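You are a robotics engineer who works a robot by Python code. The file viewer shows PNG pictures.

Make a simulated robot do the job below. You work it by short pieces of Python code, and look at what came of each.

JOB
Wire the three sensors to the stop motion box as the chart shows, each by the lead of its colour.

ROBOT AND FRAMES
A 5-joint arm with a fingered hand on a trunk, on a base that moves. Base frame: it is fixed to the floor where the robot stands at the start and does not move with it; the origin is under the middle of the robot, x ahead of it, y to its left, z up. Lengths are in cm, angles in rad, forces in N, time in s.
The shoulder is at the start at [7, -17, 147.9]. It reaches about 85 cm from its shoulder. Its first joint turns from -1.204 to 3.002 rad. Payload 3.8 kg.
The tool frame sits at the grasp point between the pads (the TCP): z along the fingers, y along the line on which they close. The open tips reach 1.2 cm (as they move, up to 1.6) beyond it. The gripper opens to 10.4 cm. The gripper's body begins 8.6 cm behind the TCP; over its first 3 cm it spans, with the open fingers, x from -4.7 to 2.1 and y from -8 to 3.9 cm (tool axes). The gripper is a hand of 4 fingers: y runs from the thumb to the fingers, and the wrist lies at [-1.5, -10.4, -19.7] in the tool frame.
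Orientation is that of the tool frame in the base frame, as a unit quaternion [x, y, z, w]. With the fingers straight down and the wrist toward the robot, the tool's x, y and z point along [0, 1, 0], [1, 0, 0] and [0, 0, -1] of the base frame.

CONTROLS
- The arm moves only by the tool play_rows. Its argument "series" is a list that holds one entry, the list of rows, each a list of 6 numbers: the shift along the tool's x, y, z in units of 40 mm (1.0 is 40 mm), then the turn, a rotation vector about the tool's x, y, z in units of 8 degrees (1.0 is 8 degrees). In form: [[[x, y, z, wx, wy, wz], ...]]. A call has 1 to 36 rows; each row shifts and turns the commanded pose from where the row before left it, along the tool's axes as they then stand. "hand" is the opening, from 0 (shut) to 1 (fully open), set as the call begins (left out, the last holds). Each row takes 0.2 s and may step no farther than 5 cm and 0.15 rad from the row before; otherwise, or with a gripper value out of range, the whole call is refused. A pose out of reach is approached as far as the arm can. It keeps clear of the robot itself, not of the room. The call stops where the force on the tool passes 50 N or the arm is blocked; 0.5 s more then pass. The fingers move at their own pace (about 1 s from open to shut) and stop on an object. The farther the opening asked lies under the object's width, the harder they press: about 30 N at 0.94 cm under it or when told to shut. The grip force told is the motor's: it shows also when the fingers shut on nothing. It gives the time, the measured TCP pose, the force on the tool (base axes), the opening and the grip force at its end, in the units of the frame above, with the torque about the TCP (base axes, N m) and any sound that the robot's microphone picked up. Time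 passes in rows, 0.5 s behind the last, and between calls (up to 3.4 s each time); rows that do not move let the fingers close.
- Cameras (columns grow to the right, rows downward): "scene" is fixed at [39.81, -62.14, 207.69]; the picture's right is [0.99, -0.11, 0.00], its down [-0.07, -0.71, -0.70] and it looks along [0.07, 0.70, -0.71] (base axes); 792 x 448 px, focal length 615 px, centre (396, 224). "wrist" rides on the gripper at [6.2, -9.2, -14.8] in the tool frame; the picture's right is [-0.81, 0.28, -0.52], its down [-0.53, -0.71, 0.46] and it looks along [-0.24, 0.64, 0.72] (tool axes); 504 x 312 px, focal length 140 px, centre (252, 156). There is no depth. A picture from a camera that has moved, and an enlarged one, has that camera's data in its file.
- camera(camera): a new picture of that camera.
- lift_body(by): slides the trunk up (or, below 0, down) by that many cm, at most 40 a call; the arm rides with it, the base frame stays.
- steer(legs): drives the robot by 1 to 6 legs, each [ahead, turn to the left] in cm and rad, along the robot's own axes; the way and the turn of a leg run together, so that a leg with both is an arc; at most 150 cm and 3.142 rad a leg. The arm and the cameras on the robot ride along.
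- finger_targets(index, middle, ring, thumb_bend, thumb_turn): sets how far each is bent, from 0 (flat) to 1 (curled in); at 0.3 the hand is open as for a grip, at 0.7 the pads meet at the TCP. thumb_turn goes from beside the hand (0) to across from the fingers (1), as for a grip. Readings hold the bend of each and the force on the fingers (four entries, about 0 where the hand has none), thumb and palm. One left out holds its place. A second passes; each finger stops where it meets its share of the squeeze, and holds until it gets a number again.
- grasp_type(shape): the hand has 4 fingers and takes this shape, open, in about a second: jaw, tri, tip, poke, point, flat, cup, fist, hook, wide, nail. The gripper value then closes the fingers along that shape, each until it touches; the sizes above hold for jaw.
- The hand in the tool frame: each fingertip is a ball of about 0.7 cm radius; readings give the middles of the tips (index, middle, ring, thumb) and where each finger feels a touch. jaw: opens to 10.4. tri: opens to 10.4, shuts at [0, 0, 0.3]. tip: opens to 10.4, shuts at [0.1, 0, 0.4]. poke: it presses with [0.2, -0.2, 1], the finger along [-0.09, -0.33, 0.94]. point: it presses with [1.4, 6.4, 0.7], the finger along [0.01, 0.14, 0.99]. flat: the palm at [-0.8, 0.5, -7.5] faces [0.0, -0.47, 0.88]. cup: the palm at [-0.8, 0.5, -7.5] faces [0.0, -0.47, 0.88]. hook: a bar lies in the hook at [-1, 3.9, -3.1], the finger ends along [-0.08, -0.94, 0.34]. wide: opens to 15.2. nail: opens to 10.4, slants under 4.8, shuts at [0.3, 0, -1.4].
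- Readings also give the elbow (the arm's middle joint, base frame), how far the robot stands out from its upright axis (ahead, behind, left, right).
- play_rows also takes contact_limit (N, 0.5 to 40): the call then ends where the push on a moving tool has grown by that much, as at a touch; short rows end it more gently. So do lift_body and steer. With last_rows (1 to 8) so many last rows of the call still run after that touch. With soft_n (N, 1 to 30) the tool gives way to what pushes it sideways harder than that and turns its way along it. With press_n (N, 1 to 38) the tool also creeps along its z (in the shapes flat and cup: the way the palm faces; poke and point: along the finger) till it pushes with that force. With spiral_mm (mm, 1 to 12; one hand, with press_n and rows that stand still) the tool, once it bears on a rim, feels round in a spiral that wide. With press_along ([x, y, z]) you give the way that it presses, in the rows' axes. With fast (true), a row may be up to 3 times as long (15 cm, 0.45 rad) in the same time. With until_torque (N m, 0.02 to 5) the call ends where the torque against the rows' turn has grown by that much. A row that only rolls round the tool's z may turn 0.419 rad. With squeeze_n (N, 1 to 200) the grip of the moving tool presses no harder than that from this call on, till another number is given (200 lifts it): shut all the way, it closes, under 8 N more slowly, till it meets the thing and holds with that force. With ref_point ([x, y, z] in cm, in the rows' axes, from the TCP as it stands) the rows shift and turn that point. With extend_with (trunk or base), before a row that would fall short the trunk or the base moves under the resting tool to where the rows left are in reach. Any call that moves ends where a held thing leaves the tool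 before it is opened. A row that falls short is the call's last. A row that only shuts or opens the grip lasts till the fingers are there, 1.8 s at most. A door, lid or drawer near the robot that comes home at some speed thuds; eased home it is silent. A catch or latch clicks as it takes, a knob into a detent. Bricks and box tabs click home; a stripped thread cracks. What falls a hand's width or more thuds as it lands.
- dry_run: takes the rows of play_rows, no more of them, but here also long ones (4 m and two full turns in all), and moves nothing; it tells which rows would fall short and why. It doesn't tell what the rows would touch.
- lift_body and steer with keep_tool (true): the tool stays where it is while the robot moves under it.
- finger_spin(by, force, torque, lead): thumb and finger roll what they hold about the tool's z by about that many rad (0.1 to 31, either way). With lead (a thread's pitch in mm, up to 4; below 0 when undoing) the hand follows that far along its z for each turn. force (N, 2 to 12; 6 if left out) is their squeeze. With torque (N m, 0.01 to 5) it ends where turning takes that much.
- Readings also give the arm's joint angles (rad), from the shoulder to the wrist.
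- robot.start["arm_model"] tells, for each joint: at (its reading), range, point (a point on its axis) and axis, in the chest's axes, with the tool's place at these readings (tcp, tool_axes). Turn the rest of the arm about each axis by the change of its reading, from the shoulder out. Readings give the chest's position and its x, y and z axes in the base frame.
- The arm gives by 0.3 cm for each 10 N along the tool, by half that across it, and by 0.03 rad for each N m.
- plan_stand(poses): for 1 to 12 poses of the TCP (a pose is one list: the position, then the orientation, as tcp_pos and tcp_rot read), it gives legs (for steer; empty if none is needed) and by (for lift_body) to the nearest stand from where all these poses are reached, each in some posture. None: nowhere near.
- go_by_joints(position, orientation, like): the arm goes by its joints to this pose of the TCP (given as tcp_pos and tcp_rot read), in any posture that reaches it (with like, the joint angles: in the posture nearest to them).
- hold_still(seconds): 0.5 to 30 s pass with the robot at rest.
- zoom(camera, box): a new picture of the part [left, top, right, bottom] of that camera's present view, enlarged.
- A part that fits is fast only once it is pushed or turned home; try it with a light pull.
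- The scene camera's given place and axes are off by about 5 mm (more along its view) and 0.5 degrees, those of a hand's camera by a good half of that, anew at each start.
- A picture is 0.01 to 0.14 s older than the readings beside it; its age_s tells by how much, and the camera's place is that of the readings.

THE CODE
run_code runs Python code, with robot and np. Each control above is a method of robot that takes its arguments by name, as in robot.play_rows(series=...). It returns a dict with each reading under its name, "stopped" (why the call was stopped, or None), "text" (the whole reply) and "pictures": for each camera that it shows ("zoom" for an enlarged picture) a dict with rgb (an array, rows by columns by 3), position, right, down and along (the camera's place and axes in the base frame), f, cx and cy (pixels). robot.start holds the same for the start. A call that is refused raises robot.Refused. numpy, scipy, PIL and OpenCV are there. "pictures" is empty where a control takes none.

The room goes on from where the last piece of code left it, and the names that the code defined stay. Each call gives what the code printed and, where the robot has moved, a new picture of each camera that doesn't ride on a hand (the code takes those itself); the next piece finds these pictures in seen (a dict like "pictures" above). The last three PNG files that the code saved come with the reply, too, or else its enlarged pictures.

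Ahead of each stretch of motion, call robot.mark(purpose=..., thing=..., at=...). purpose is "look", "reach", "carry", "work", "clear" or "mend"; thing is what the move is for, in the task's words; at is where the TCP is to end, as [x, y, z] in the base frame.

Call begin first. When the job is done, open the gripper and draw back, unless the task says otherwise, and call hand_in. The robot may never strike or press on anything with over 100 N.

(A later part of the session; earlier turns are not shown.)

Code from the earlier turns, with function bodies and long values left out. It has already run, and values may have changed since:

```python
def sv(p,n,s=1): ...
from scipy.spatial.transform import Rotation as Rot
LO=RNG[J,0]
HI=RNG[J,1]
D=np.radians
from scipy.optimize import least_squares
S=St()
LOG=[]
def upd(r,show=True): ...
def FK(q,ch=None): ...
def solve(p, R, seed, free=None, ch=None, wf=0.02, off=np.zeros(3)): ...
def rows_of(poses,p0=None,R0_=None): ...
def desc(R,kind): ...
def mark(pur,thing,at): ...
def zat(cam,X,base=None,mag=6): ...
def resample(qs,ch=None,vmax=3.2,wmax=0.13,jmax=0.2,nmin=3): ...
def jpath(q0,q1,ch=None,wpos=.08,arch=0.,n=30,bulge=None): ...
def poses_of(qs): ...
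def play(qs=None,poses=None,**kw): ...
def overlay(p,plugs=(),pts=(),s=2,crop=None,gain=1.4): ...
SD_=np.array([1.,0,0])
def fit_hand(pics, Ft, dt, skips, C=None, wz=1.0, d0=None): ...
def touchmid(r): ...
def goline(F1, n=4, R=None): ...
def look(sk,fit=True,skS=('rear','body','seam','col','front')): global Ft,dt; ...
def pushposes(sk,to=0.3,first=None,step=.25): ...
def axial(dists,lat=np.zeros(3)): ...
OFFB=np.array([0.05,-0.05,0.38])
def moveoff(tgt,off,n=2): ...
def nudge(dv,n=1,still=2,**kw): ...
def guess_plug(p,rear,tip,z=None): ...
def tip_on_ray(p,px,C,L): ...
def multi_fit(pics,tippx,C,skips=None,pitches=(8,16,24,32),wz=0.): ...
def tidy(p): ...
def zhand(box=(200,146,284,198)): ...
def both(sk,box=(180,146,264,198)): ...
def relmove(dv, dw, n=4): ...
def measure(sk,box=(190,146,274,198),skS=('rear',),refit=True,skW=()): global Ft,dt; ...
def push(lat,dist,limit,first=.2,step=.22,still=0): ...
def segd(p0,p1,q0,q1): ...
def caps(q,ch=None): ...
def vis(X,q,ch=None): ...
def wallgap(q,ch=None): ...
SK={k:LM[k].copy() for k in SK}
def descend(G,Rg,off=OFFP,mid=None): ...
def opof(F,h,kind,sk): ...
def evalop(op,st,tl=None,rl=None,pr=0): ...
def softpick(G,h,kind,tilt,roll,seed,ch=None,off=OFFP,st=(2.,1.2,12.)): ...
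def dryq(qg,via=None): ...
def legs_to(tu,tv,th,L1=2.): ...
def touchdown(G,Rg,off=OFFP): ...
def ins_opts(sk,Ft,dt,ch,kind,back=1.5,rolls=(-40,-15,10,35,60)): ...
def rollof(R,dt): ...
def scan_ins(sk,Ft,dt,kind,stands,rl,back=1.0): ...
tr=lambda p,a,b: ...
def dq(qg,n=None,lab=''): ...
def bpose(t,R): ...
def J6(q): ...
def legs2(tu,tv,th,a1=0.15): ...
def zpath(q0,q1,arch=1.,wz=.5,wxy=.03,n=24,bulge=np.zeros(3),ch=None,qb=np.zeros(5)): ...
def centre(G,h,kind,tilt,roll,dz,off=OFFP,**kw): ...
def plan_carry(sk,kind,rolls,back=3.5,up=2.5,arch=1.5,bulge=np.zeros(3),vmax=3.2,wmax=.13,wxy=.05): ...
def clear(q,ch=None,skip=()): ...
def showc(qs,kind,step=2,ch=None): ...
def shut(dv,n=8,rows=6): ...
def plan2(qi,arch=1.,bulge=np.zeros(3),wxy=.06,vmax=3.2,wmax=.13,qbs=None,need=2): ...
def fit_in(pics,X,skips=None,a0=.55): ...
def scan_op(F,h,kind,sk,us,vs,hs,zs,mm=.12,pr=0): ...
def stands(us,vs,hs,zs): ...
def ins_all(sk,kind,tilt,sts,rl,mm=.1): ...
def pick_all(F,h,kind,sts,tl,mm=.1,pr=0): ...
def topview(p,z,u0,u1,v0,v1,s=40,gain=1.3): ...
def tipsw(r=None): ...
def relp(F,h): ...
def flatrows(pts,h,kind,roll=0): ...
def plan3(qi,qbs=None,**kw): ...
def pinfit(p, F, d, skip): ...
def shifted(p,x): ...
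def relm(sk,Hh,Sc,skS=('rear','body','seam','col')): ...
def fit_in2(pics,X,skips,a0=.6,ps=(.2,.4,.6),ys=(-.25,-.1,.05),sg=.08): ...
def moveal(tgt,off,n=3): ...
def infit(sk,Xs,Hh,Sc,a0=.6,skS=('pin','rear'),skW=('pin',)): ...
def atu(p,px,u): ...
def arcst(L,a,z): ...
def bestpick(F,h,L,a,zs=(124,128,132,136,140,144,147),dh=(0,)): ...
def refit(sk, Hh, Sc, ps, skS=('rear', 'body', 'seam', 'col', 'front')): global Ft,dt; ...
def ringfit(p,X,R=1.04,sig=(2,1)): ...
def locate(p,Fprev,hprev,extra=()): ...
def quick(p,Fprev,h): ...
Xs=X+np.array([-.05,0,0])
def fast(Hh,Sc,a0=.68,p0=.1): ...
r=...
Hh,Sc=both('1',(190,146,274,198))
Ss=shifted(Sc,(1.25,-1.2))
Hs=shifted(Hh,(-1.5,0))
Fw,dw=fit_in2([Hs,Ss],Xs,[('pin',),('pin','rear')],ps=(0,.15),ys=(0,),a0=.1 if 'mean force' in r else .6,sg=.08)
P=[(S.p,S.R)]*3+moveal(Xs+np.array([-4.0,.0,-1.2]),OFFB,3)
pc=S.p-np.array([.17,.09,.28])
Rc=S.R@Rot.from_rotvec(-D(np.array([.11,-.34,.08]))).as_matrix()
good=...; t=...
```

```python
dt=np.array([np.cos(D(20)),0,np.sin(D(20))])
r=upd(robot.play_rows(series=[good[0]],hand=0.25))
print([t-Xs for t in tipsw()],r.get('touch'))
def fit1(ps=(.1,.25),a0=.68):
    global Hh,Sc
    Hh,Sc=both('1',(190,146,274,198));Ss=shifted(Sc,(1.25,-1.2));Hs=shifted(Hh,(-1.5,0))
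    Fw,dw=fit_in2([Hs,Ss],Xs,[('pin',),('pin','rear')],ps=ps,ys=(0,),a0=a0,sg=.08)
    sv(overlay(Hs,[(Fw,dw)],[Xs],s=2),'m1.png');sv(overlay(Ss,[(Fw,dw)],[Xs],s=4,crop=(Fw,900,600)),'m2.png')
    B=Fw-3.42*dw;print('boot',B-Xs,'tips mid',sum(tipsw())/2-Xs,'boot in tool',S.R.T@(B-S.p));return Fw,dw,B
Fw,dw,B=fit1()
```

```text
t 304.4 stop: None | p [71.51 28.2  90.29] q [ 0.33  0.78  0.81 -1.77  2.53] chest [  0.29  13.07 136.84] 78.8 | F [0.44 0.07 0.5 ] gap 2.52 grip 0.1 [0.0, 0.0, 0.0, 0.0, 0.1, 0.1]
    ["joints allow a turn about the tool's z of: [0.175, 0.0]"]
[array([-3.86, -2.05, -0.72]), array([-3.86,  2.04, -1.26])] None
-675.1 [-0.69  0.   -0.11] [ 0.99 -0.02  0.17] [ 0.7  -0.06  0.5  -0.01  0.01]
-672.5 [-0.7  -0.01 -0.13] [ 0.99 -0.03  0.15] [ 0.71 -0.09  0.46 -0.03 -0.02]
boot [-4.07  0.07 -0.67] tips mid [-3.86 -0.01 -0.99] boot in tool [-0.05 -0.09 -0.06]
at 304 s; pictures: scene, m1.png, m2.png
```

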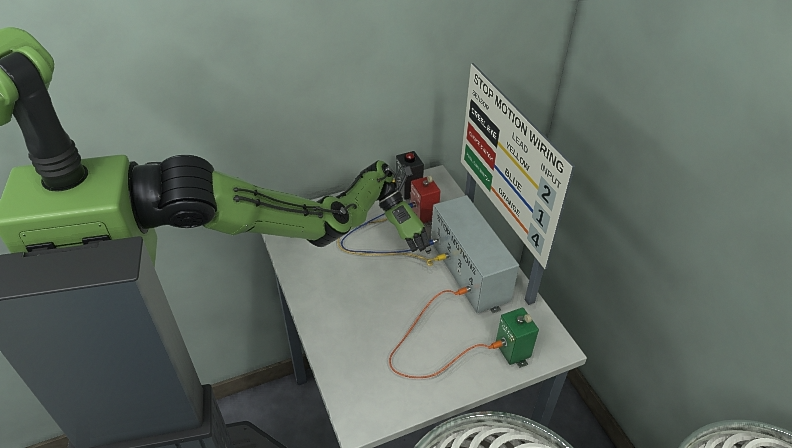

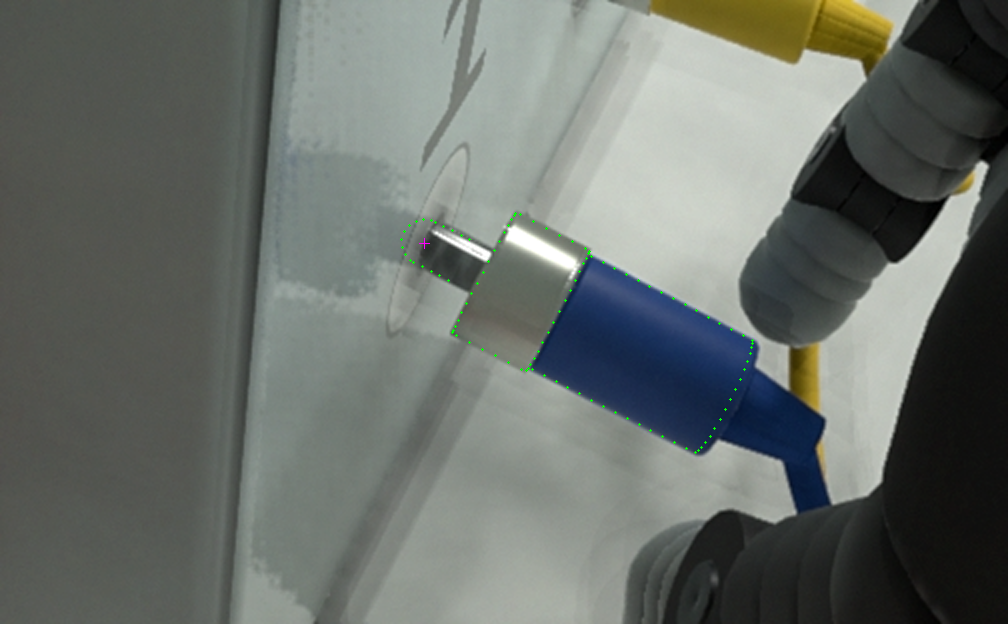

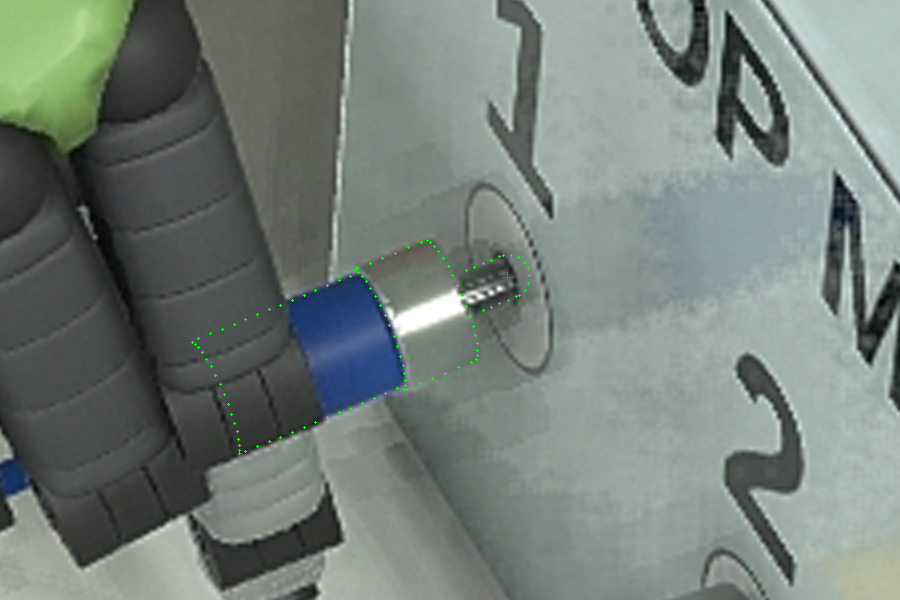

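```python
r=shut(np.array([-.24,.07,.06]),12,5)
print([t-Xs for t in tipsw()])
if r.get('touch') and r['touch'][0] and r['touch'][3]:
    Pm=moveoff(S.p+S.R@OFFB+np.array([0,-.02,.7]),OFFB,3)
    t=robot.dry_run(series=[rows_of(Pm)])['text'].split('\n')[0];print(t)
    if t.startswith('every'): r=play(poses=Pm);print([t-Xs for t in tipsw()],r.get('touch'))
Fw,dw,B=fit1(ps=(0,.1),a0=.62)
```

```text
t 305.9 stop: None | p [71.21 28.44 90.24] q [ 0.3   0.78  0.85 -1.78  2.55] chest [  0.28  13.07 136.83] 78.8 | F [-1.32 -1.58  0.  ] gap 0.0 grip 4.8 [7.2, 0.0, 0.0, 0.0, 4.1, 0.1]
    ['mean force: [-0.61, -0.12, -0.04]', 'touch: [[0.3, 0.57, 0.16], -, -, [0.16, -0.08, 0.11]]', "joints allow a turn about the tool's z of: [0.175, 0.0]"]
   err [-0.06  0.17 -0.11] [ 0.14 -0.37 -0.25]
[0.1, 1.01, 0.52] [-0.08, -0.59, 0.31] [[0.3, 0.57, 0.16], None, None, [0.16, -0.08, 0.11]]
[array([-4.01, -0.85, -1.04]), array([-4.26,  0.75, -1.15])]
every row is in reach
t 307.2 stop: None | p [71.15 28.45 90.96] q [ 0.3   0.79  0.87 -1.81  2.54] chest [  0.29  13.06 136.84] 78.8 | F [-0.92  0.07 -0.5 ] gap 0.0 grip 5.7 [7.5, 0.0, 0.0, 0.0, 5.7, 0.0]
    ['touch: [[0.3, 0.6, 0.13], -, -, [0.17, -0.16, 0.03]]', "joints allow a turn about the tool's z of: [0.0, 0.0]"]
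   err [-0.06  0.03  0.02] [-0.13 -0.21  0.15]
[array([-4.1 , -0.73, -0.33]), array([-4.2 ,  0.82, -0.37])] [[0.3, 0.6, 0.13], None, None, [0.17, -0.16, 0.03]]
-662.9 [-0.75 -0.07  0.09] [ 1.    0.03 -0.  ] [ 0.75  0.09 -0.01 -0.04  0.09]
-662.8 [-0.75 -0.06  0.09] [ 1.    0.03 -0.  ] [ 0.75  0.1  -0.   -0.04  0.09]
boot [-4.17 -0.17  0.1 ] tips mid [-4.15  0.05 -0.35] boot in tool [0.2  0.41 0.01]
at 307 s; pictures: scene, m1.png, m2.png
```

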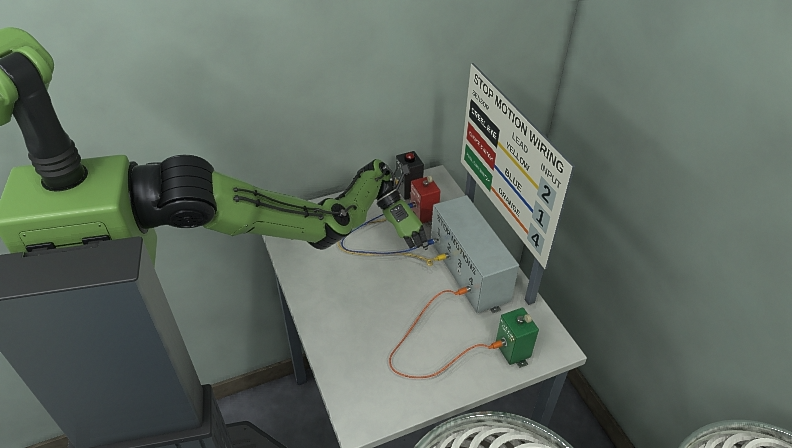

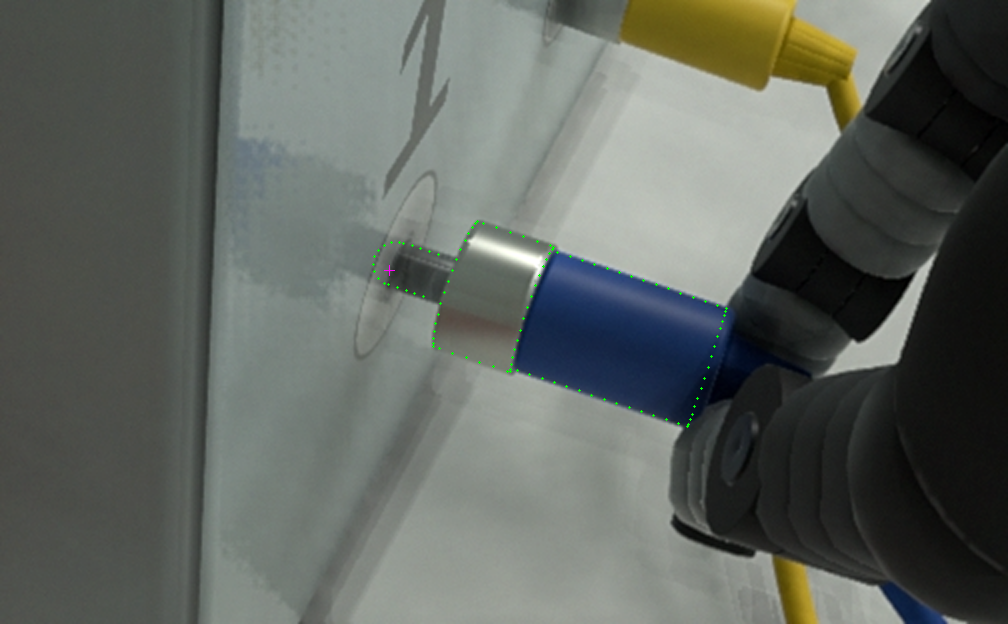

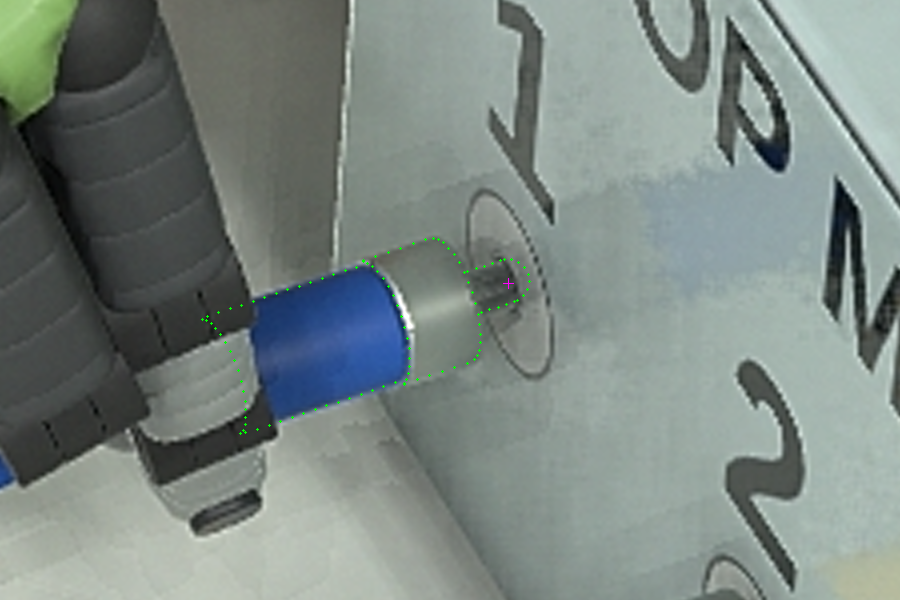

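```python
mark('work','blue plug into input 1',S.p+np.array([.8,.2,0]))
Ft=S.R.T@(Fw-S.p)
P=[]
for s,k in ((.2,.5),(.45,.9),(.7,1),(.95,1),(1.2,1),(1.45,1),(1.7,1),(1.9,1)): P+=axial([s],lat=np.array([0,0.27,-.04])*k)
r=play(poses=P,contact_limit=15,hand=0.0,squeeze_n=30)
print([t-Xs for t in tipsw()],r.get('touch'))
sn='snap' in r['text']
if sn: r=nudge([S.F[0]/14-.28,0,0],n=2,still=2)
Fw,dw,B=fit1(ps=(0,.1),a0=.1 if sn else .6)
```

```text
t 309.0 stop: stopped in row 7: the force on the tool changed by as much as was asked; the commanded pose now lies on the row's line, as far along as the tool got | p [71.56 28.53 90.51] q [ 0.34  0.79  0.81 -1.77  2.55] chest [  0.26  13.01 136.79] 78.8 | F [-3.19 -2.58 -2.6 ] gap 0.0 grip 29.7 [5.5, 0.0, 0.0, 0.1, 0.0, 0.0]
    ['touch: [[0.24, 0.86, -1.24], -, -, -]', "joints allow a turn about the tool's z of: [0.0, 0.0]", "stopped in row 7: the force on the tool changed by as much as was asked; the commanded pose now lies on the row's line, as far along as the tool got"]
   err [-1.49 -0.19 -0.42] [-1.59 -0.28  0.36]
[array([-3.6 ,  0.02, -0.69]), array([-4.44, -0.01, -0.45])] [[0.24, 0.86, -1.24], None, None, None]
-654.7 [-0.58 -0.05  0.18] [ 0.99  0.04 -0.14] [ 0.58  0.13 -0.44 -0.03  0.1 ]
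-654.4 [-0.58 -0.06  0.18] [ 0.99  0.04 -0.15] [ 0.58  0.12 -0.44 -0.03  0.09]
boot [-3.96 -0.2   0.67] tips mid [-4.02  0.01 -0.57] boot in tool [ 0.38  0.66 -1.  ]
at 309 s; pictures: scene, m1.png, m2.png
```

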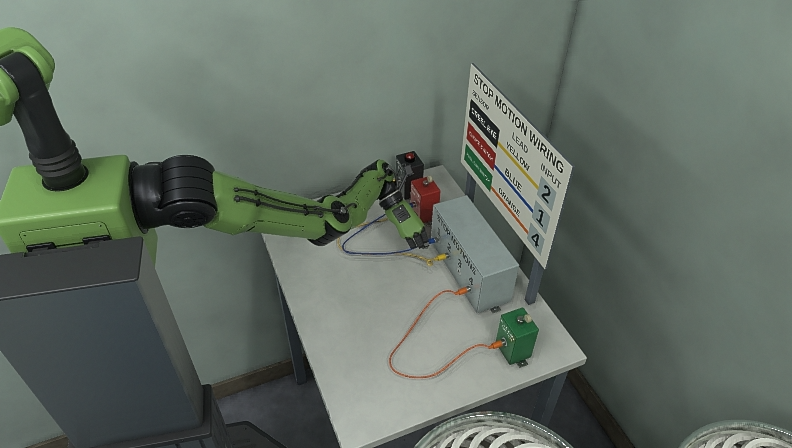

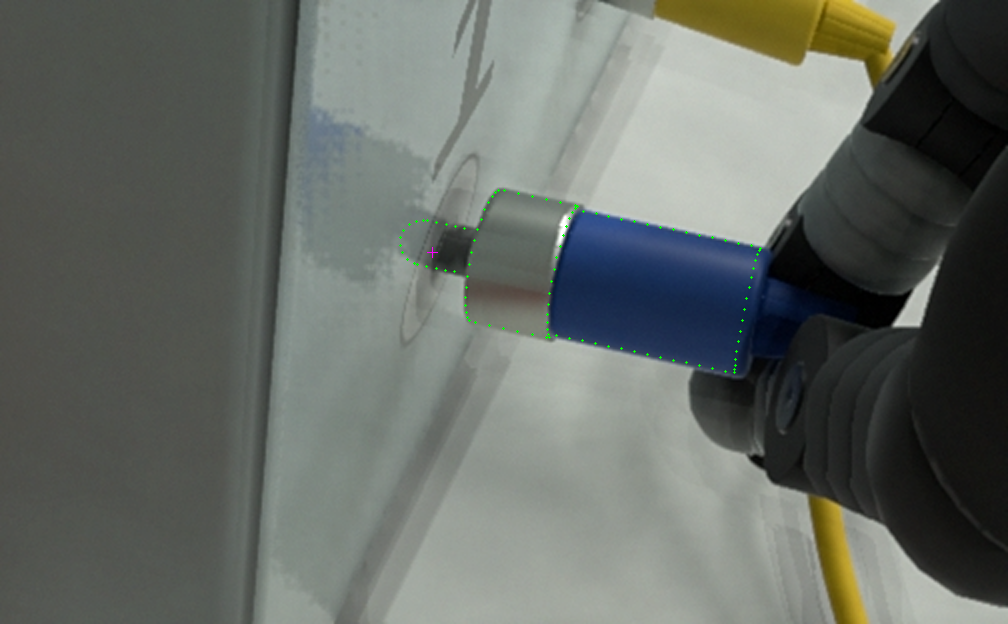

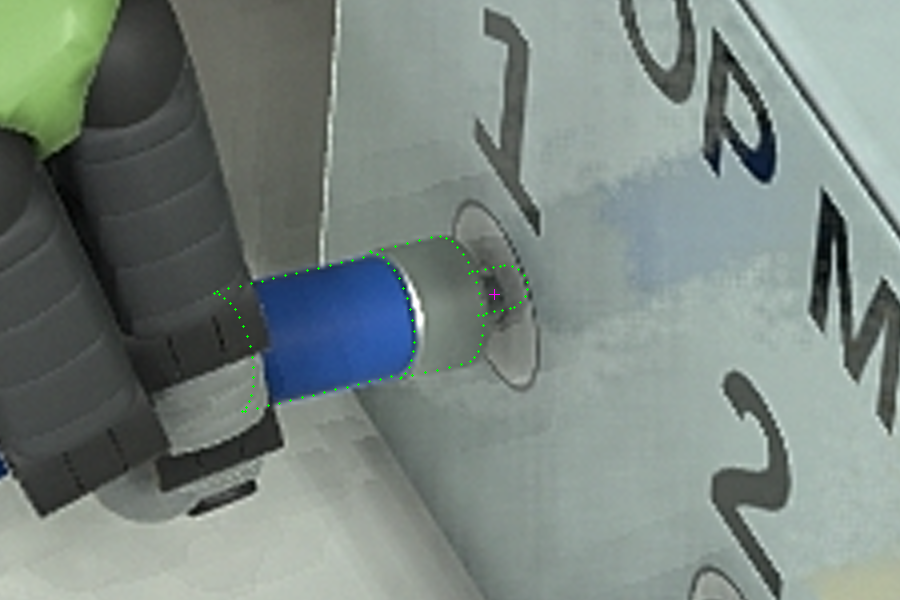

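```python
mark('mend','blue plug hanging in input 1',Xs+np.array([-4.1,0,0]))
Pm=moveal(Xs+np.array([-4.1,-.05,-.5]),OFFB,2)
rows=rows_of([(S.p,S.R)]*2+Pm);t=robot.dry_run(series=[rows])['text'].split('\n')[0];print(t)
if not t.startswith('every'): rows=[[0]*6]*3
r=upd(robot.play_rows(series=[rows],hand=0.25))
print([t-Xs for t in tipsw()],r.get('touch'))
Fw,dw,B=fit1(ps=(0,.15),a0=.62)
```

```text
[ 0.32  0.79  0.84 -1.8   2.52] 0.000853656339503862 (('ring', 'y2'), 2.6) -9.467716165752304
every row is in reach
t 311.4 stop: None | p [71.49 28.15 90.84] q [ 0.32  0.79  0.84 -1.79  2.52] chest [  0.33  12.97 136.78] 78.8 | F [-0.35 -0.1  -0.9 ] gap 2.58 grip 0.1 [0.1, 0.0, 0.0, 0.0, 0.1, 0.0]
    ["joints allow a turn about the tool's z of: [0.0, 0.0]"]
[array([-3.96, -2.08, -0.26]), array([-3.92,  2.  , -0.83])] None
-661.5 [-0.58 -0.08  0.15] [ 1.    0.02 -0.09] [ 0.58  0.05 -0.26 -0.07  0.1 ]
-661.3 [-0.58 -0.08  0.15] [ 1.    0.02 -0.08] [ 0.58  0.06 -0.25 -0.07  0.1 ]
boot [-3.99 -0.14  0.44] tips mid [-3.94 -0.04 -0.55] boot in tool [ 0.22  0.16 -0.53]
at 311 s; pictures: scene, m1.png, m2.png
```

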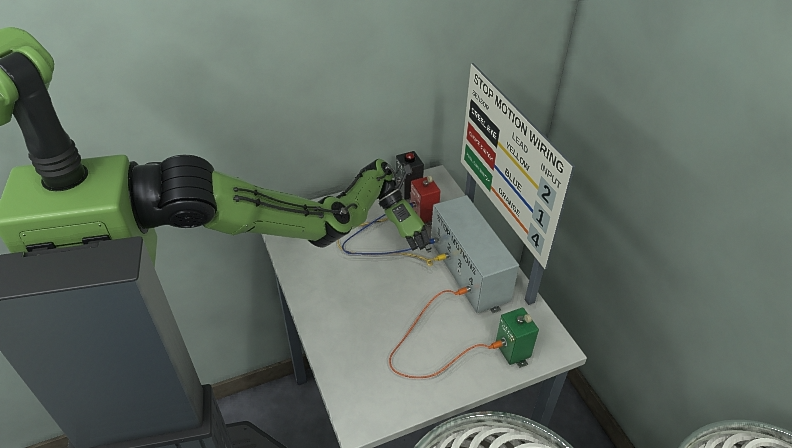

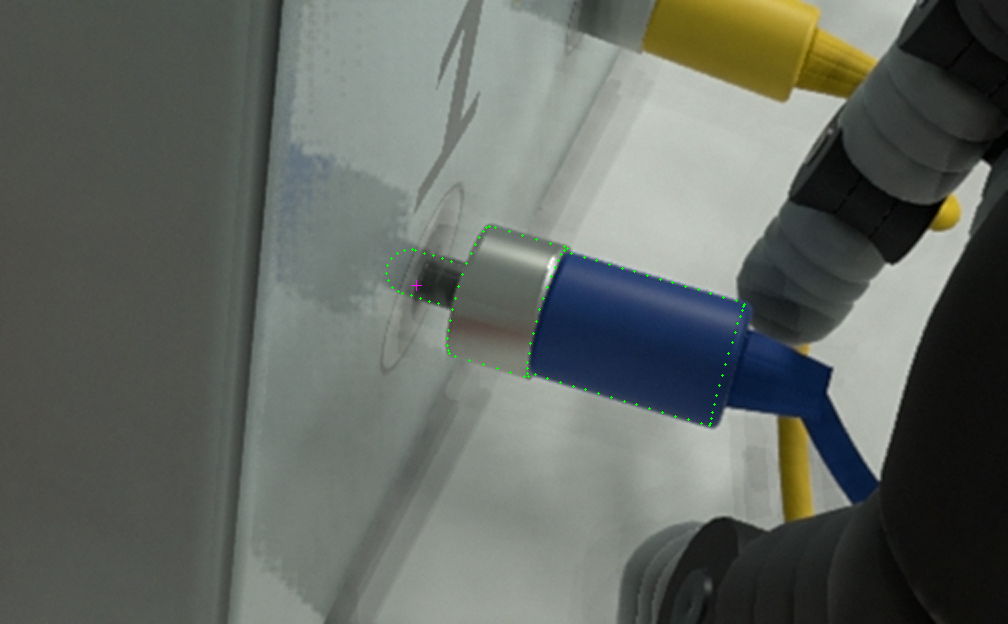

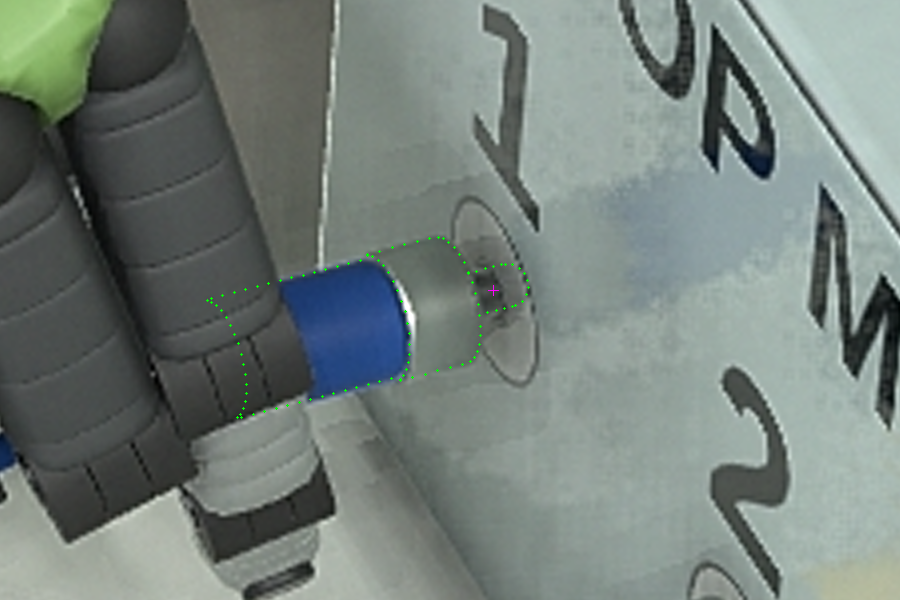

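```python
dv=B-(S.p+S.R@np.array([.06,.05,.3]));print(dv)
tg=S.p+dv
r=play(poses=moveoff(S.p+S.R@OFFB+dv,OFFB,2))
dv=np.clip((tg-S.p)*.6,-.1,.1);print('left',dv)
r=shut(dv,12,5)
print([t-Xs for t in tipsw()])
Fw,dw,B=fit1(ps=(-.08,0),a0=.58)
```

```text
[-0.14  0.03  0.84]
t 312.2 stop: None | p [71.32 28.25 91.65] q [ 0.31  0.8   0.87 -1.83  2.52] chest [  0.33  12.97 136.78] 78.8 | F [-0.72 -0.3  -0.9 ] gap 2.58 grip 0.1 [0.1, 0.0, 0.0, 0.0, 0.0, 0.0]
    ["joints allow a turn about the tool's z of: [0.0, 0.0]"]
   err [-0.04  0.07 -0.03] [ 0.12 -0.06 -0.11]
left [ 0.02 -0.05  0.02]
t 313.7 stop: None | p [71.24 28.18 91.7 ] q [ 0.3   0.8   0.88 -1.83  2.52] chest [  0.32  12.97 136.77] 78.8 | F [-1.92 -1.82  0.3 ] gap 0.0 grip 7.5 [12.5, 0.0, 0.0, 0.0, 9.7, 0.0]
    ['mean force: [-0.98, -1.06, 0.05]', 'touch: [[0.35, -0.04, 0.56], -, -, [0.01, -0.72, 0.56]]', "joints allow a turn about the tool's z of: [0.0, 0.0]"]
   err [-0.1  -0.03  0.03] [-0.37 -0.3   0.28]
[0.22, 0.34, 0.33] [0.04, -1.21, 0.34] [[0.35, -0.04, 0.56], None, None, [0.01, -0.72, 0.56]]
[array([-3.94, -0.42,  0.54]), array([-4.11,  1.09,  0.2 ])]
-652.4 [-0.64  0.02  0.08] [ 1.   -0.02 -0.01] [ 0.64 -0.05 -0.03  0.01  0.08]
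-652.3 [-0.64  0.02  0.08] [ 1.   -0.02 -0.01] [ 0.64 -0.05 -0.03  0.    0.08]
boot [-4.06  0.07  0.11] tips mid [-4.02  0.33  0.37] boot in tool [-0.01 -0.22  0.6 ]
at 314 s; pictures: scene, m1.png, m2.png
```

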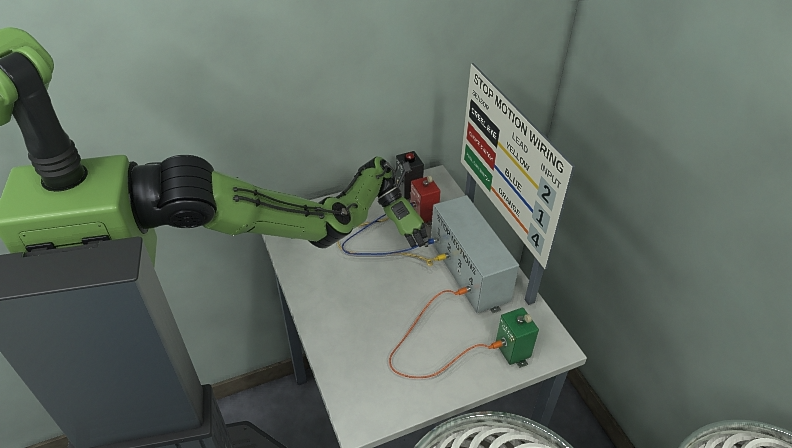

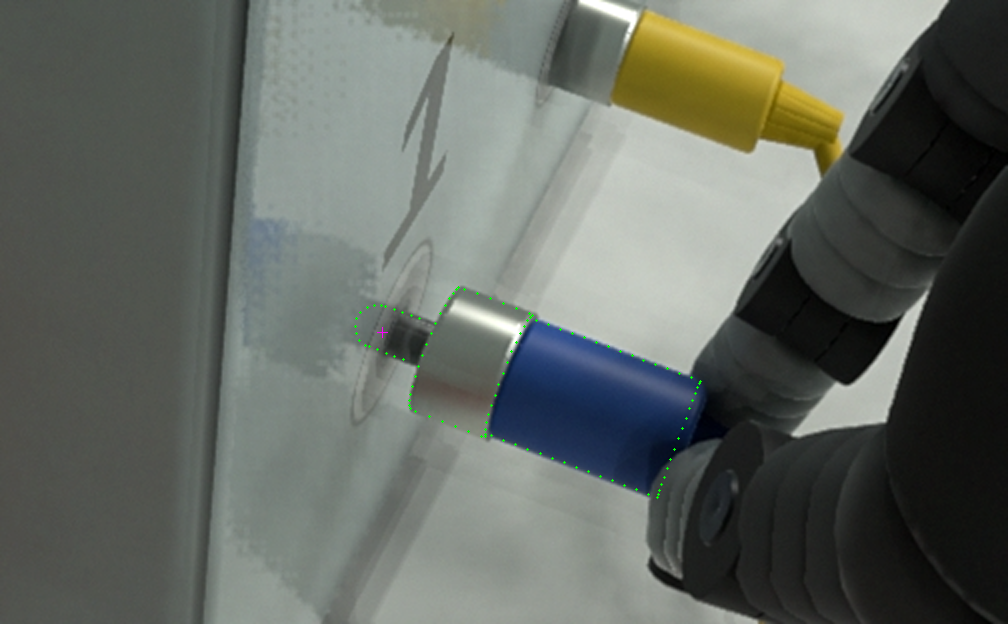

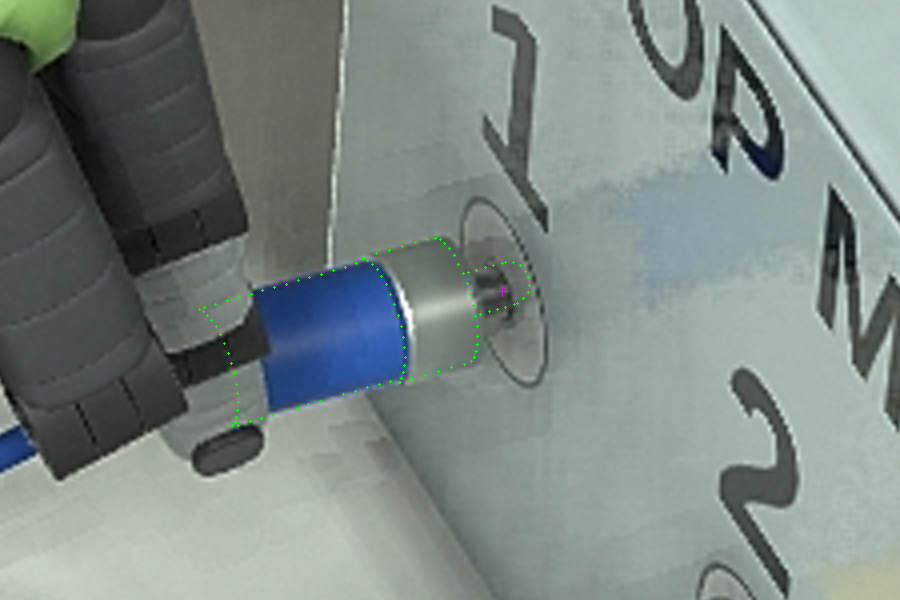

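```python
Pm=moveoff(S.p+S.R@OFFB+np.array([0,-.05,-.38]),OFFB,1)
r=play(poses=[(S.p,S.R)]+Pm,hand=0.13)
r=shut(np.zeros(3),12,3)
def offs(r):
    t=r.get('touch');dn=np.array([-dt[2],0,dt[0]])
    if not t or not t[0] or not t[3]: return None
    return [round(float((np.array(t[i])-np.array(r['fingertips'][i]))@dn),2) for i in (0,3)]
print([t-Xs for t in tipsw()],offs(r))
for l in LOG[-60:]:
    if l.get('touch') and l['touch'][0] and l['touch'][3] and l['finger_gap']<.3: print(l['clock'],offs(l),l['grasp_force'],'snap' in l['text'])
Fw,dw,B=fit1(ps=(0,.08),a0=.6)
```

```text
t 315.2 stop: None | p [71.45 28.3  91.33] q [ 0.31  0.8   0.86 -1.81  2.52] chest [  0.35  13.09 136.8 ] 78.8 | F [-1.09  0.54  0.6 ] gap 1.48 grip 0.0 [0.0, 0.1, 0.1, 0.0, 0.0, 0.0]
    ["joints allow a turn about the tool's z of: [0.0, 0.0]"]
   err [0.2  0.17 0.01] [ 0.28  0.1  -0.11]
t 316.2 stop: None | p [71.31 28.05 91.26] q [ 0.3   0.79  0.88 -1.82  2.53] chest [  0.31  13.07 136.8 ] 78.8 | F [-2.45 -0.5  -0.3 ] gap 0.09 grip 5.7 [7.1, 0.0, 0.0, 0.1, 5.9, 0.0]
    ['mean force: [-0.7, -0.41, -0.09]', 'touch: [[0.25, 0.31, 0.5], -, -, [0.1, -0.57, 0.38]]', "joints allow a turn about the tool's z of: [0.0, 0.0]"]
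   err [-0.14 -0.25 -0.07] [-0.26  0.11 -0.  ]
[0.19, 0.64, 0.52] [0.02, -1.06, 0.35] [[0.25, 0.31, 0.5], None, None, [0.1, -0.57, 0.38]]
[array([-3.83, -0.88, -0.03]), array([-4.06,  0.81, -0.23])] [-0.04, 0.0]
232.3 [0.08, -0.09] 6.7 False
233.3 [0.03, 0.02] 11.0 False
235.3 [0.02, 0.08] 30.3 True
236.4 [0.06, 0.03] 30.2 False
269.7 [-0.07, -0.02] 10.6 False
270.4 [-0.25, -0.03] 12.3 False
272.0 [-0.33, -0.1] 30.2 False
273.7 [-0.28, -0.22] 16.3 False
275.9 [-0.92, -0.64] 30.3 True
276.9 [-0.88, -0.67] 30.1 False
297.8 [-0.05, 0.11] 12.1 False
298.9 [0.1, 0.12] 10.4 False
305.9 [-0.41, -0.27] 4.8 False
307.2 [-0.43, -0.27] 5.7 False
313.7 [0.17, 0.22] 7.5 False
316.2 [-0.04, 0.0] 5.7 False
-676.2 [-0.59 -0.08  0.04] [1.   0.01 0.02] [ 0.59  0.03  0.07 -0.07  0.06]
-676.0 [-0.59 -0.08  0.04] [1.   0.01 0.02] [ 0.59  0.03  0.06 -0.07  0.05]
boot [-4.01 -0.11 -0.04] tips mid [-3.95 -0.04 -0.13] boot in tool [ 0.07 -0.12  0.34]
at 316 s; pictures: scene, m1.png, m2.png
```

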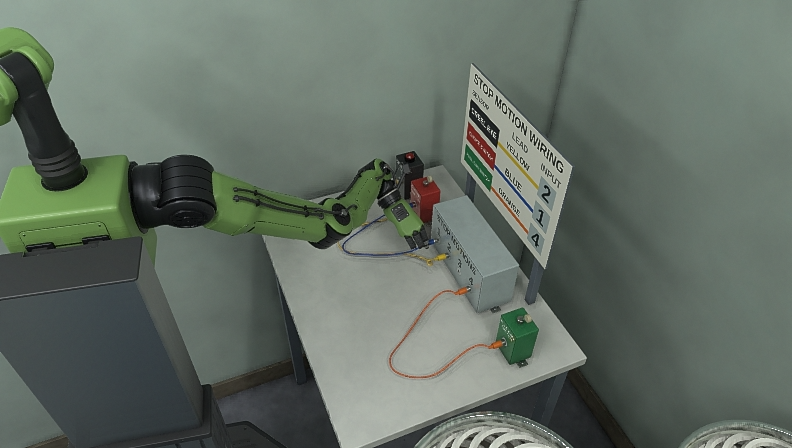

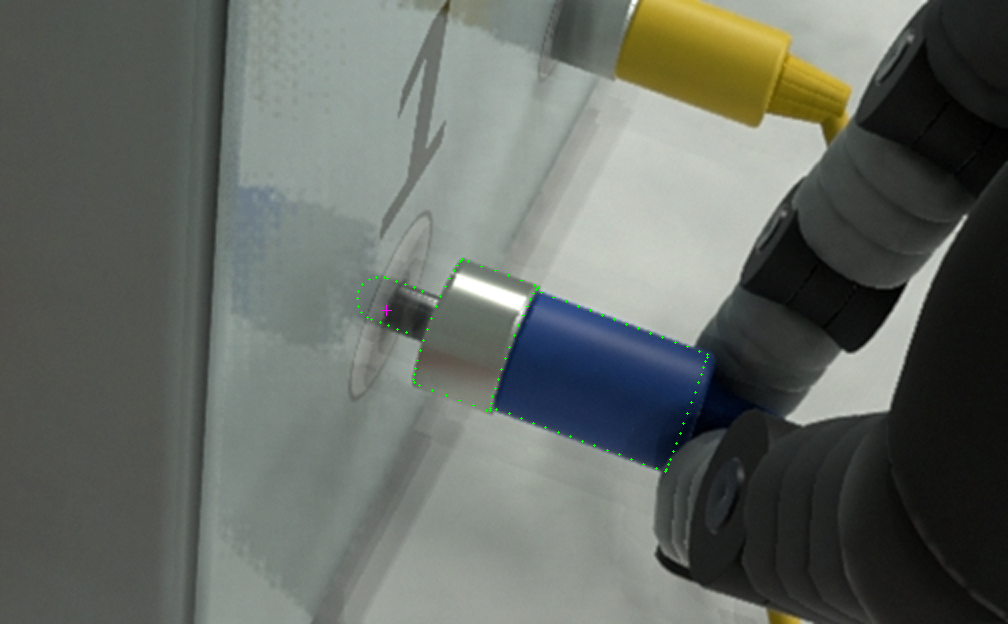

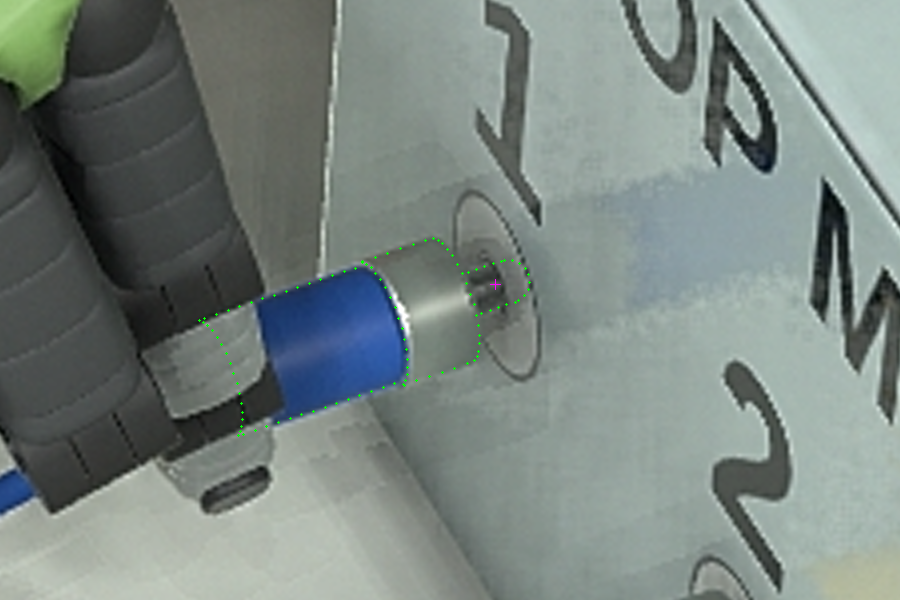

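```python
mark('work','blue plug into input 1',S.p+np.array([.7,.2,0]))
Ft=S.R.T@(Fw-S.p)
P=[]
for s,k in ((.25,.5),(.5,.9),(.8,1),(1.1,1),(1.4,1),(1.65,1)): P+=axial([s],lat=np.array([0,0.2,.05])*k)
r=play(poses=P,contact_limit=15,hand=0.0,squeeze_n=22)
print([t-Xs for t in tipsw()],r.get('touch'),offs(r))
sn='snap' in r['text']
if sn: r=nudge([S.F[0]/14-.28,0,0],n=2,still=2)
Fw,dw,B=fit1(ps=(0,.1),a0=.1 if sn else .6)
```

```text
t 318.1 stop: stopped in row 6: the force on the tool changed by as much as was asked; the commanded pose now lies on the row's line, as far along as the tool got | p [71.87 28.32 91.26] q [ 0.34  0.8   0.82 -1.78  2.52] chest [  0.24  13.1  136.79] 78.8 | F [-6.05 -0.97  1.4 ] gap 0.0 grip 21.9 [24.8, 0.1, 0.0, 0.0, 19.2, 0.0]
    ['touch: [[0.29, 0.49, 0.5], -, -, [0.02, -0.32, 0.29]]', "joints allow a turn about the tool's z of: [0.0, 0.0]", 'heard: snap', "stopped in row 6: the force on the tool changed by as much as was asked; the commanded pose now lies on the row's line, as far along as the tool got"]
   err [-1.08  0.09 -0.05] [-0.9  -0.36 -0.01]
[array([-3.32, -0.8 , -0.09]), array([-3.69,  0.83, -0.06])] [[0.29, 0.49, 0.5], None, None, [0.02, -0.32, 0.29]] [-0.12, 0.05]
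t 319.0 stop: None | p [71.7  28.3  91.39] q [ 0.32  0.8   0.85 -1.8   2.52] chest [  0.31  13.03 136.69] 78.8 | F [ 4.91 -0.35  0.8 ] gap 0.0 grip 21.8 [21.1, 0.0, 0.1, 0.0, 18.9, 0.0]
    ['mean force: [4.46, 0.84, 0.5]', 'touch: [[0.19, 0.35, 0.51], -, -, [0.07, -0.3, 0.28]]', "joints allow a turn about the tool's z of: [0.0, 0.0]"]
   err [ 0.54 -0.02  0.13] [ 0.4  -0.02 -0.27]
   MEAN F [ 4.51 -0.5   0.5 ]
   moment [-0.   -0.01 -0.03] [0.14, 0.77, 0.49] [0.05, -0.81, 0.33]
-649.1 [-0.04 -0.05  0.01] [ 1. -0.  0.] [ 0.04 -0.01  0.01 -0.05  0.02]
-634.9 [-0.05 -0.01 -0.03] [ 1.    0.02 -0.02] [ 0.05  0.05 -0.06 -0.01 -0.03]
boot [-3.46 -0.04  0.01] tips mid [-3.57  0.04  0.05] boot in tool [0.18 0.05 0.5 ]
at 319 s; pictures: scene, m1.png, m2.png
```

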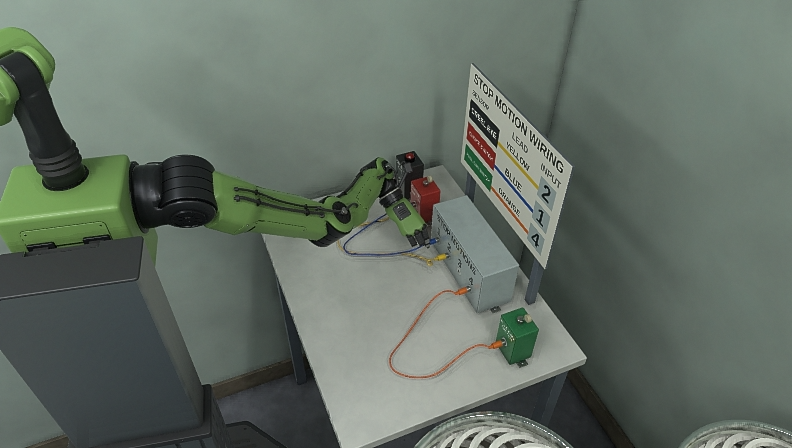

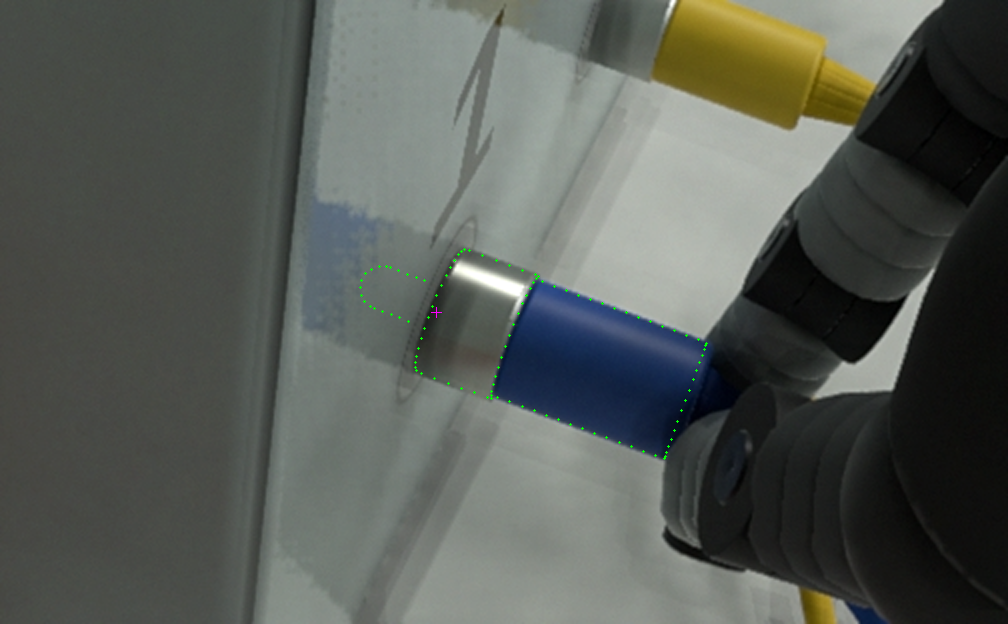

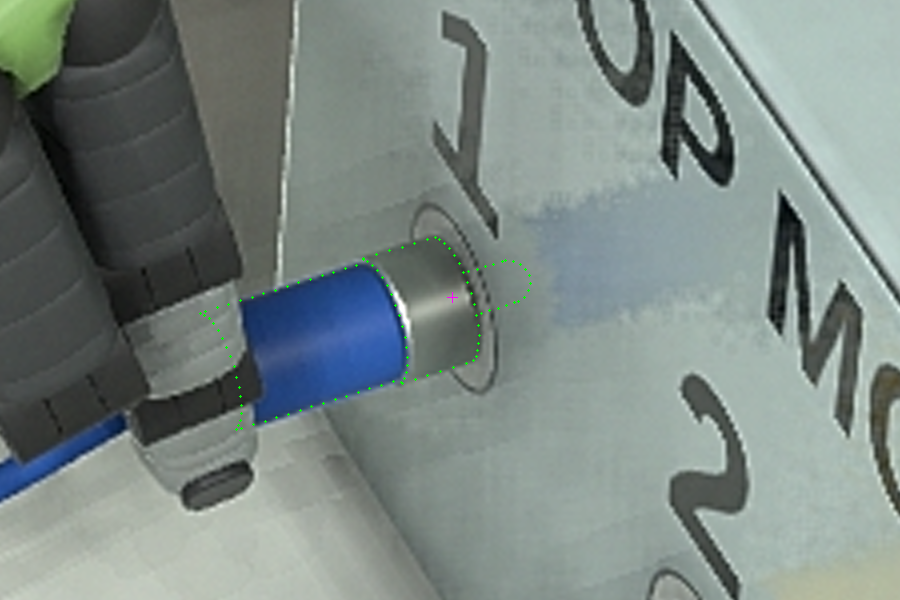

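```python
qu,e=solve(S.p+np.array([-2.5,0,4.5]),S.R,S.q,free=dt)
pe=np.array([52.,29.,104.])
qe=least_squares(lambda q:np.r_[(q-qu)*np.array([1,1,1,1,3]),(FK(q)[0]-pe)*.5],qu,bounds=(LO+.12,HI-.12)).x
print(qe,FK(qe)[0],[float(x) for x in desc(FK(qe)[1],'A').values()],[vis(SK[k]-SD_*1.5,qe) for k in ('blk','red','1','2')])
q1=resample(jpath(S.q,qu,n=3),vmax=2.5)
rows=rows_of([(S.p,S.R)]*2+poses_of(q1));t=robot.dry_run(series=[rows])['text'].split('\n')[0];print(t)
if t.startswith('every'):
    mark('clear','blue plug in input 1',pe)
    r=upd(robot.play_rows(series=[rows],hand=0.25))
    qs=plan3(qe,arch=1.5,wxy=.1,wz=.3)
    if qs:
        print(min(clear(q)[1] for q in qs))
        r=play(qs,hand=0.7)
sv(overlay(zat('scene',np.array([68,40,89]),mag=4),s=2),'m1.png');sv(overlay(zat('scene',np.array([70,5,89]),mag=4),s=2),'m2.png')
```

```text
Traceback (most recent call last):
  File "code197", line 3, in <module>
    qe=least_squares(lambda q:np.r_[(q-qu)*np.array([1,1,1,1,3]),(FK(q)[0]-pe)*.5],qu,bounds=(LO+.12,HI-.12)).x
       ~~~~~~~~~~~~~^^^^^^^^^^^^^^^^^^^^^^^^^^^^^^^^^^^^^^^^^^^^^^^^^^^^^^^^^^^^^^^^^^^^^^^^^^^^^^^^^^^^^^^^^
ValueError: Initial guess is outside of provided bounds
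at 319 s; pictures: none, as the robot has not moved
```

```python
qu,e=solve(S.p+np.array([-2.0,0,3.5]),S.R,S.q,free=dt);print(qu,e)
qe=least_squares(lambda q:np.r_[(q-qu)*np.array([1,1,1,1,3]),(FK(q)[0]-pe)*.5],np.clip(qu,LO+.13,HI-.13),bounds=(LO+.12,HI-.12)).x
print(qe,FK(qe)[0],[float(x) for x in desc(FK(qe)[1],'A').values()],[vis(SK[k]-SD_*1.5,qe) for k in ('blk','red','1','2')])
q1=resample(jpath(S.q,qu,n=3),vmax=2.5)
q2=resample(zpath(qu,qe,arch=1.5,wxy=.1,wz=.3));showc(q2,'A')
rows=rows_of([(S.p,S.R)]*2+poses_of(q1));t=robot.dry_run(series=[rows])['text'].split('\n')[0];print(t)
```

```text
[ 0.26  0.82  1.04 -1.99  2.51] 0.25858303364729823
[-0.82  1.33  2.39 -1.89  2.49] [ 52.94  29.79 102.56] [-10.1, 22.0, 11.4] [('upper', np.float64(1.2)), ('upper', np.float64(0.6)), ('upper', np.float64(5.7)), ('upper', np.float64(8.6))]
[70.1 28.5 94.9] plug 3 1 [ 0.23  0.83  1.08 -1.98  2.5 ] (('thumb', 'box'), 4.9)
[69.7 29.1 96.2] plug 15 4 [ 0.06  0.87  1.34 -1.96  2.48] (('thumb', 'box'), 6.0)
[67.1 29.5 98. ] plug 29 6 [-0.16  0.94  1.64 -1.96  2.48] (('ring', 'y2'), 8.2)
[63.3 29.7 99.8] plug 43 5 [-0.36  1.02  1.91 -1.96  2.48] (('ring', 'y2'), 11.4)
[ 58.7  29.7 101.4] plug 57 1 [-0.56  1.12  2.16 -1.96  2.48] (('ring', 'y2'), 15.1)
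[ 55.   29.8 102.3] plug 70 -4 [-0.73  1.25  2.32 -1.91  2.48] (('ring', 'y2'), 18.0)
[ 52.9  29.8 102.6] plug 77 -8 [-0.82  1.33  2.39 -1.89  2.49] (('ring', 'y2'), 19.5)
[ 52.9  29.8 102.6] plug 77 -8 [-0.82  1.33  2.39 -1.89  2.49] (('ring', 'y2'), 19.5)
every row is in reach
at 319 s; pictures: scene
```

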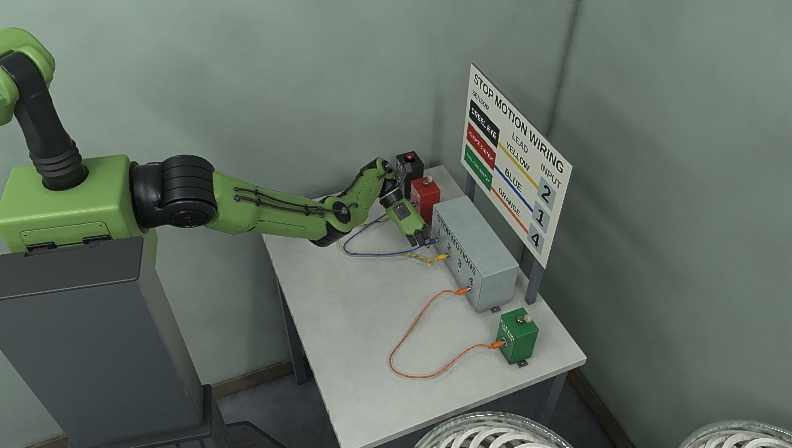

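```python
Pm=moveoff(S.p+S.R@OFFB+np.array([-1.2,0,1.8]),OFFB,2)
rows=rows_of([(S.p,S.R)]*2+Pm);t=robot.dry_run(series=[rows])['text'].split('\n')[0];print(t)
if not t.startswith('every'): rows=[[0]*6]*3
pe=np.array([59.,29.,106.])
mark('clear','blue plug in input 1',pe)
r=upd(robot.play_rows(series=[rows],hand=0.25))
r=upd(robot.lift_body(by=10.0))
q0=S.q.copy()
qe=least_squares(lambda q:np.r_[(q-q0)*np.array([1,1,1,1,1]),(FK(q)[0]-pe)*.5],np.clip(q0,LO+.13,HI-.13),bounds=(LO+.12,HI-.12)).x
print(qe,FK(qe)[0],[vis(SK[k]-SD_*1.5,qe) for k in ('blk','red','1','2')])
qs=plan3(qe,arch=.5,wxy=.1,wz=.3)
if qs:
    print(min(clear(q)[1] for q in qs))
    r=play(qs,hand=1.0)
sv(overlay(zat('scene',np.array([68,40,89]),mag=4),s=2),'m1.png');sv(overlay(zat('scene',np.array([70,5,89]),mag=4),s=2),'m2.png')
sv(overlay(robot.camera(camera='wrist')['pictures']['wrist'],s=3),'m3.png')
```

```text
every row is in reach
t 322.4 stop: None | p [70.44 28.34 92.97] q [ 0.27  0.81  0.97 -1.91  2.52] chest [  0.32  13.08 136.75] 78.8 | F [ 0.18  0.26 -1.1 ] gap 2.79 grip 0.0 [0.0, 0.1, 0.0, 0.0, 0.0, 0.0]
    ["joints allow a turn about the tool's z of: [0.0, 0.0]"]
t 324.1 stop: None | p [ 70.41  28.23 102.84] q [ 0.27  0.8   0.96 -1.91  2.52] chest [  0.47  13.1  146.74] 78.8 | F [-0.07  0.44 -0.8 ] gap 2.79 grip 0.0 [0.0, 0.0, 0.0, 0.0, 0.1, 0.0]
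[-0.44  0.95  1.98 -1.89  2.47] [ 59.22  29.16 105.73] [('palm2', np.float64(3.8)), ('palm2', np.float64(5.8)), ('upper', np.float64(9.5)), ('upper', np.float64(11.8))]
[0, 0, 0, 0, 0] 9 ok
6.3
t 326.3 stop: None | p [ 59.09  29.29 105.93] q [-0.43  0.94  1.98 -1.9   2.46] chest [  0.43  13.08 146.74] 78.8 | F [-0.29  0.09  0.1 ] gap 9.23 grip 0.0 [0.0, 0.1, 0.0, 0.0, 0.0, 0.0]
    ["joints allow a turn about the tool's z of: [0.0, 0.0]"]
   err [-0.14  0.13  0.2 ] [-0.04 -0.24  0.18]
at 330 s; pictures: scene, m1.png, m2.png, m3.png
```

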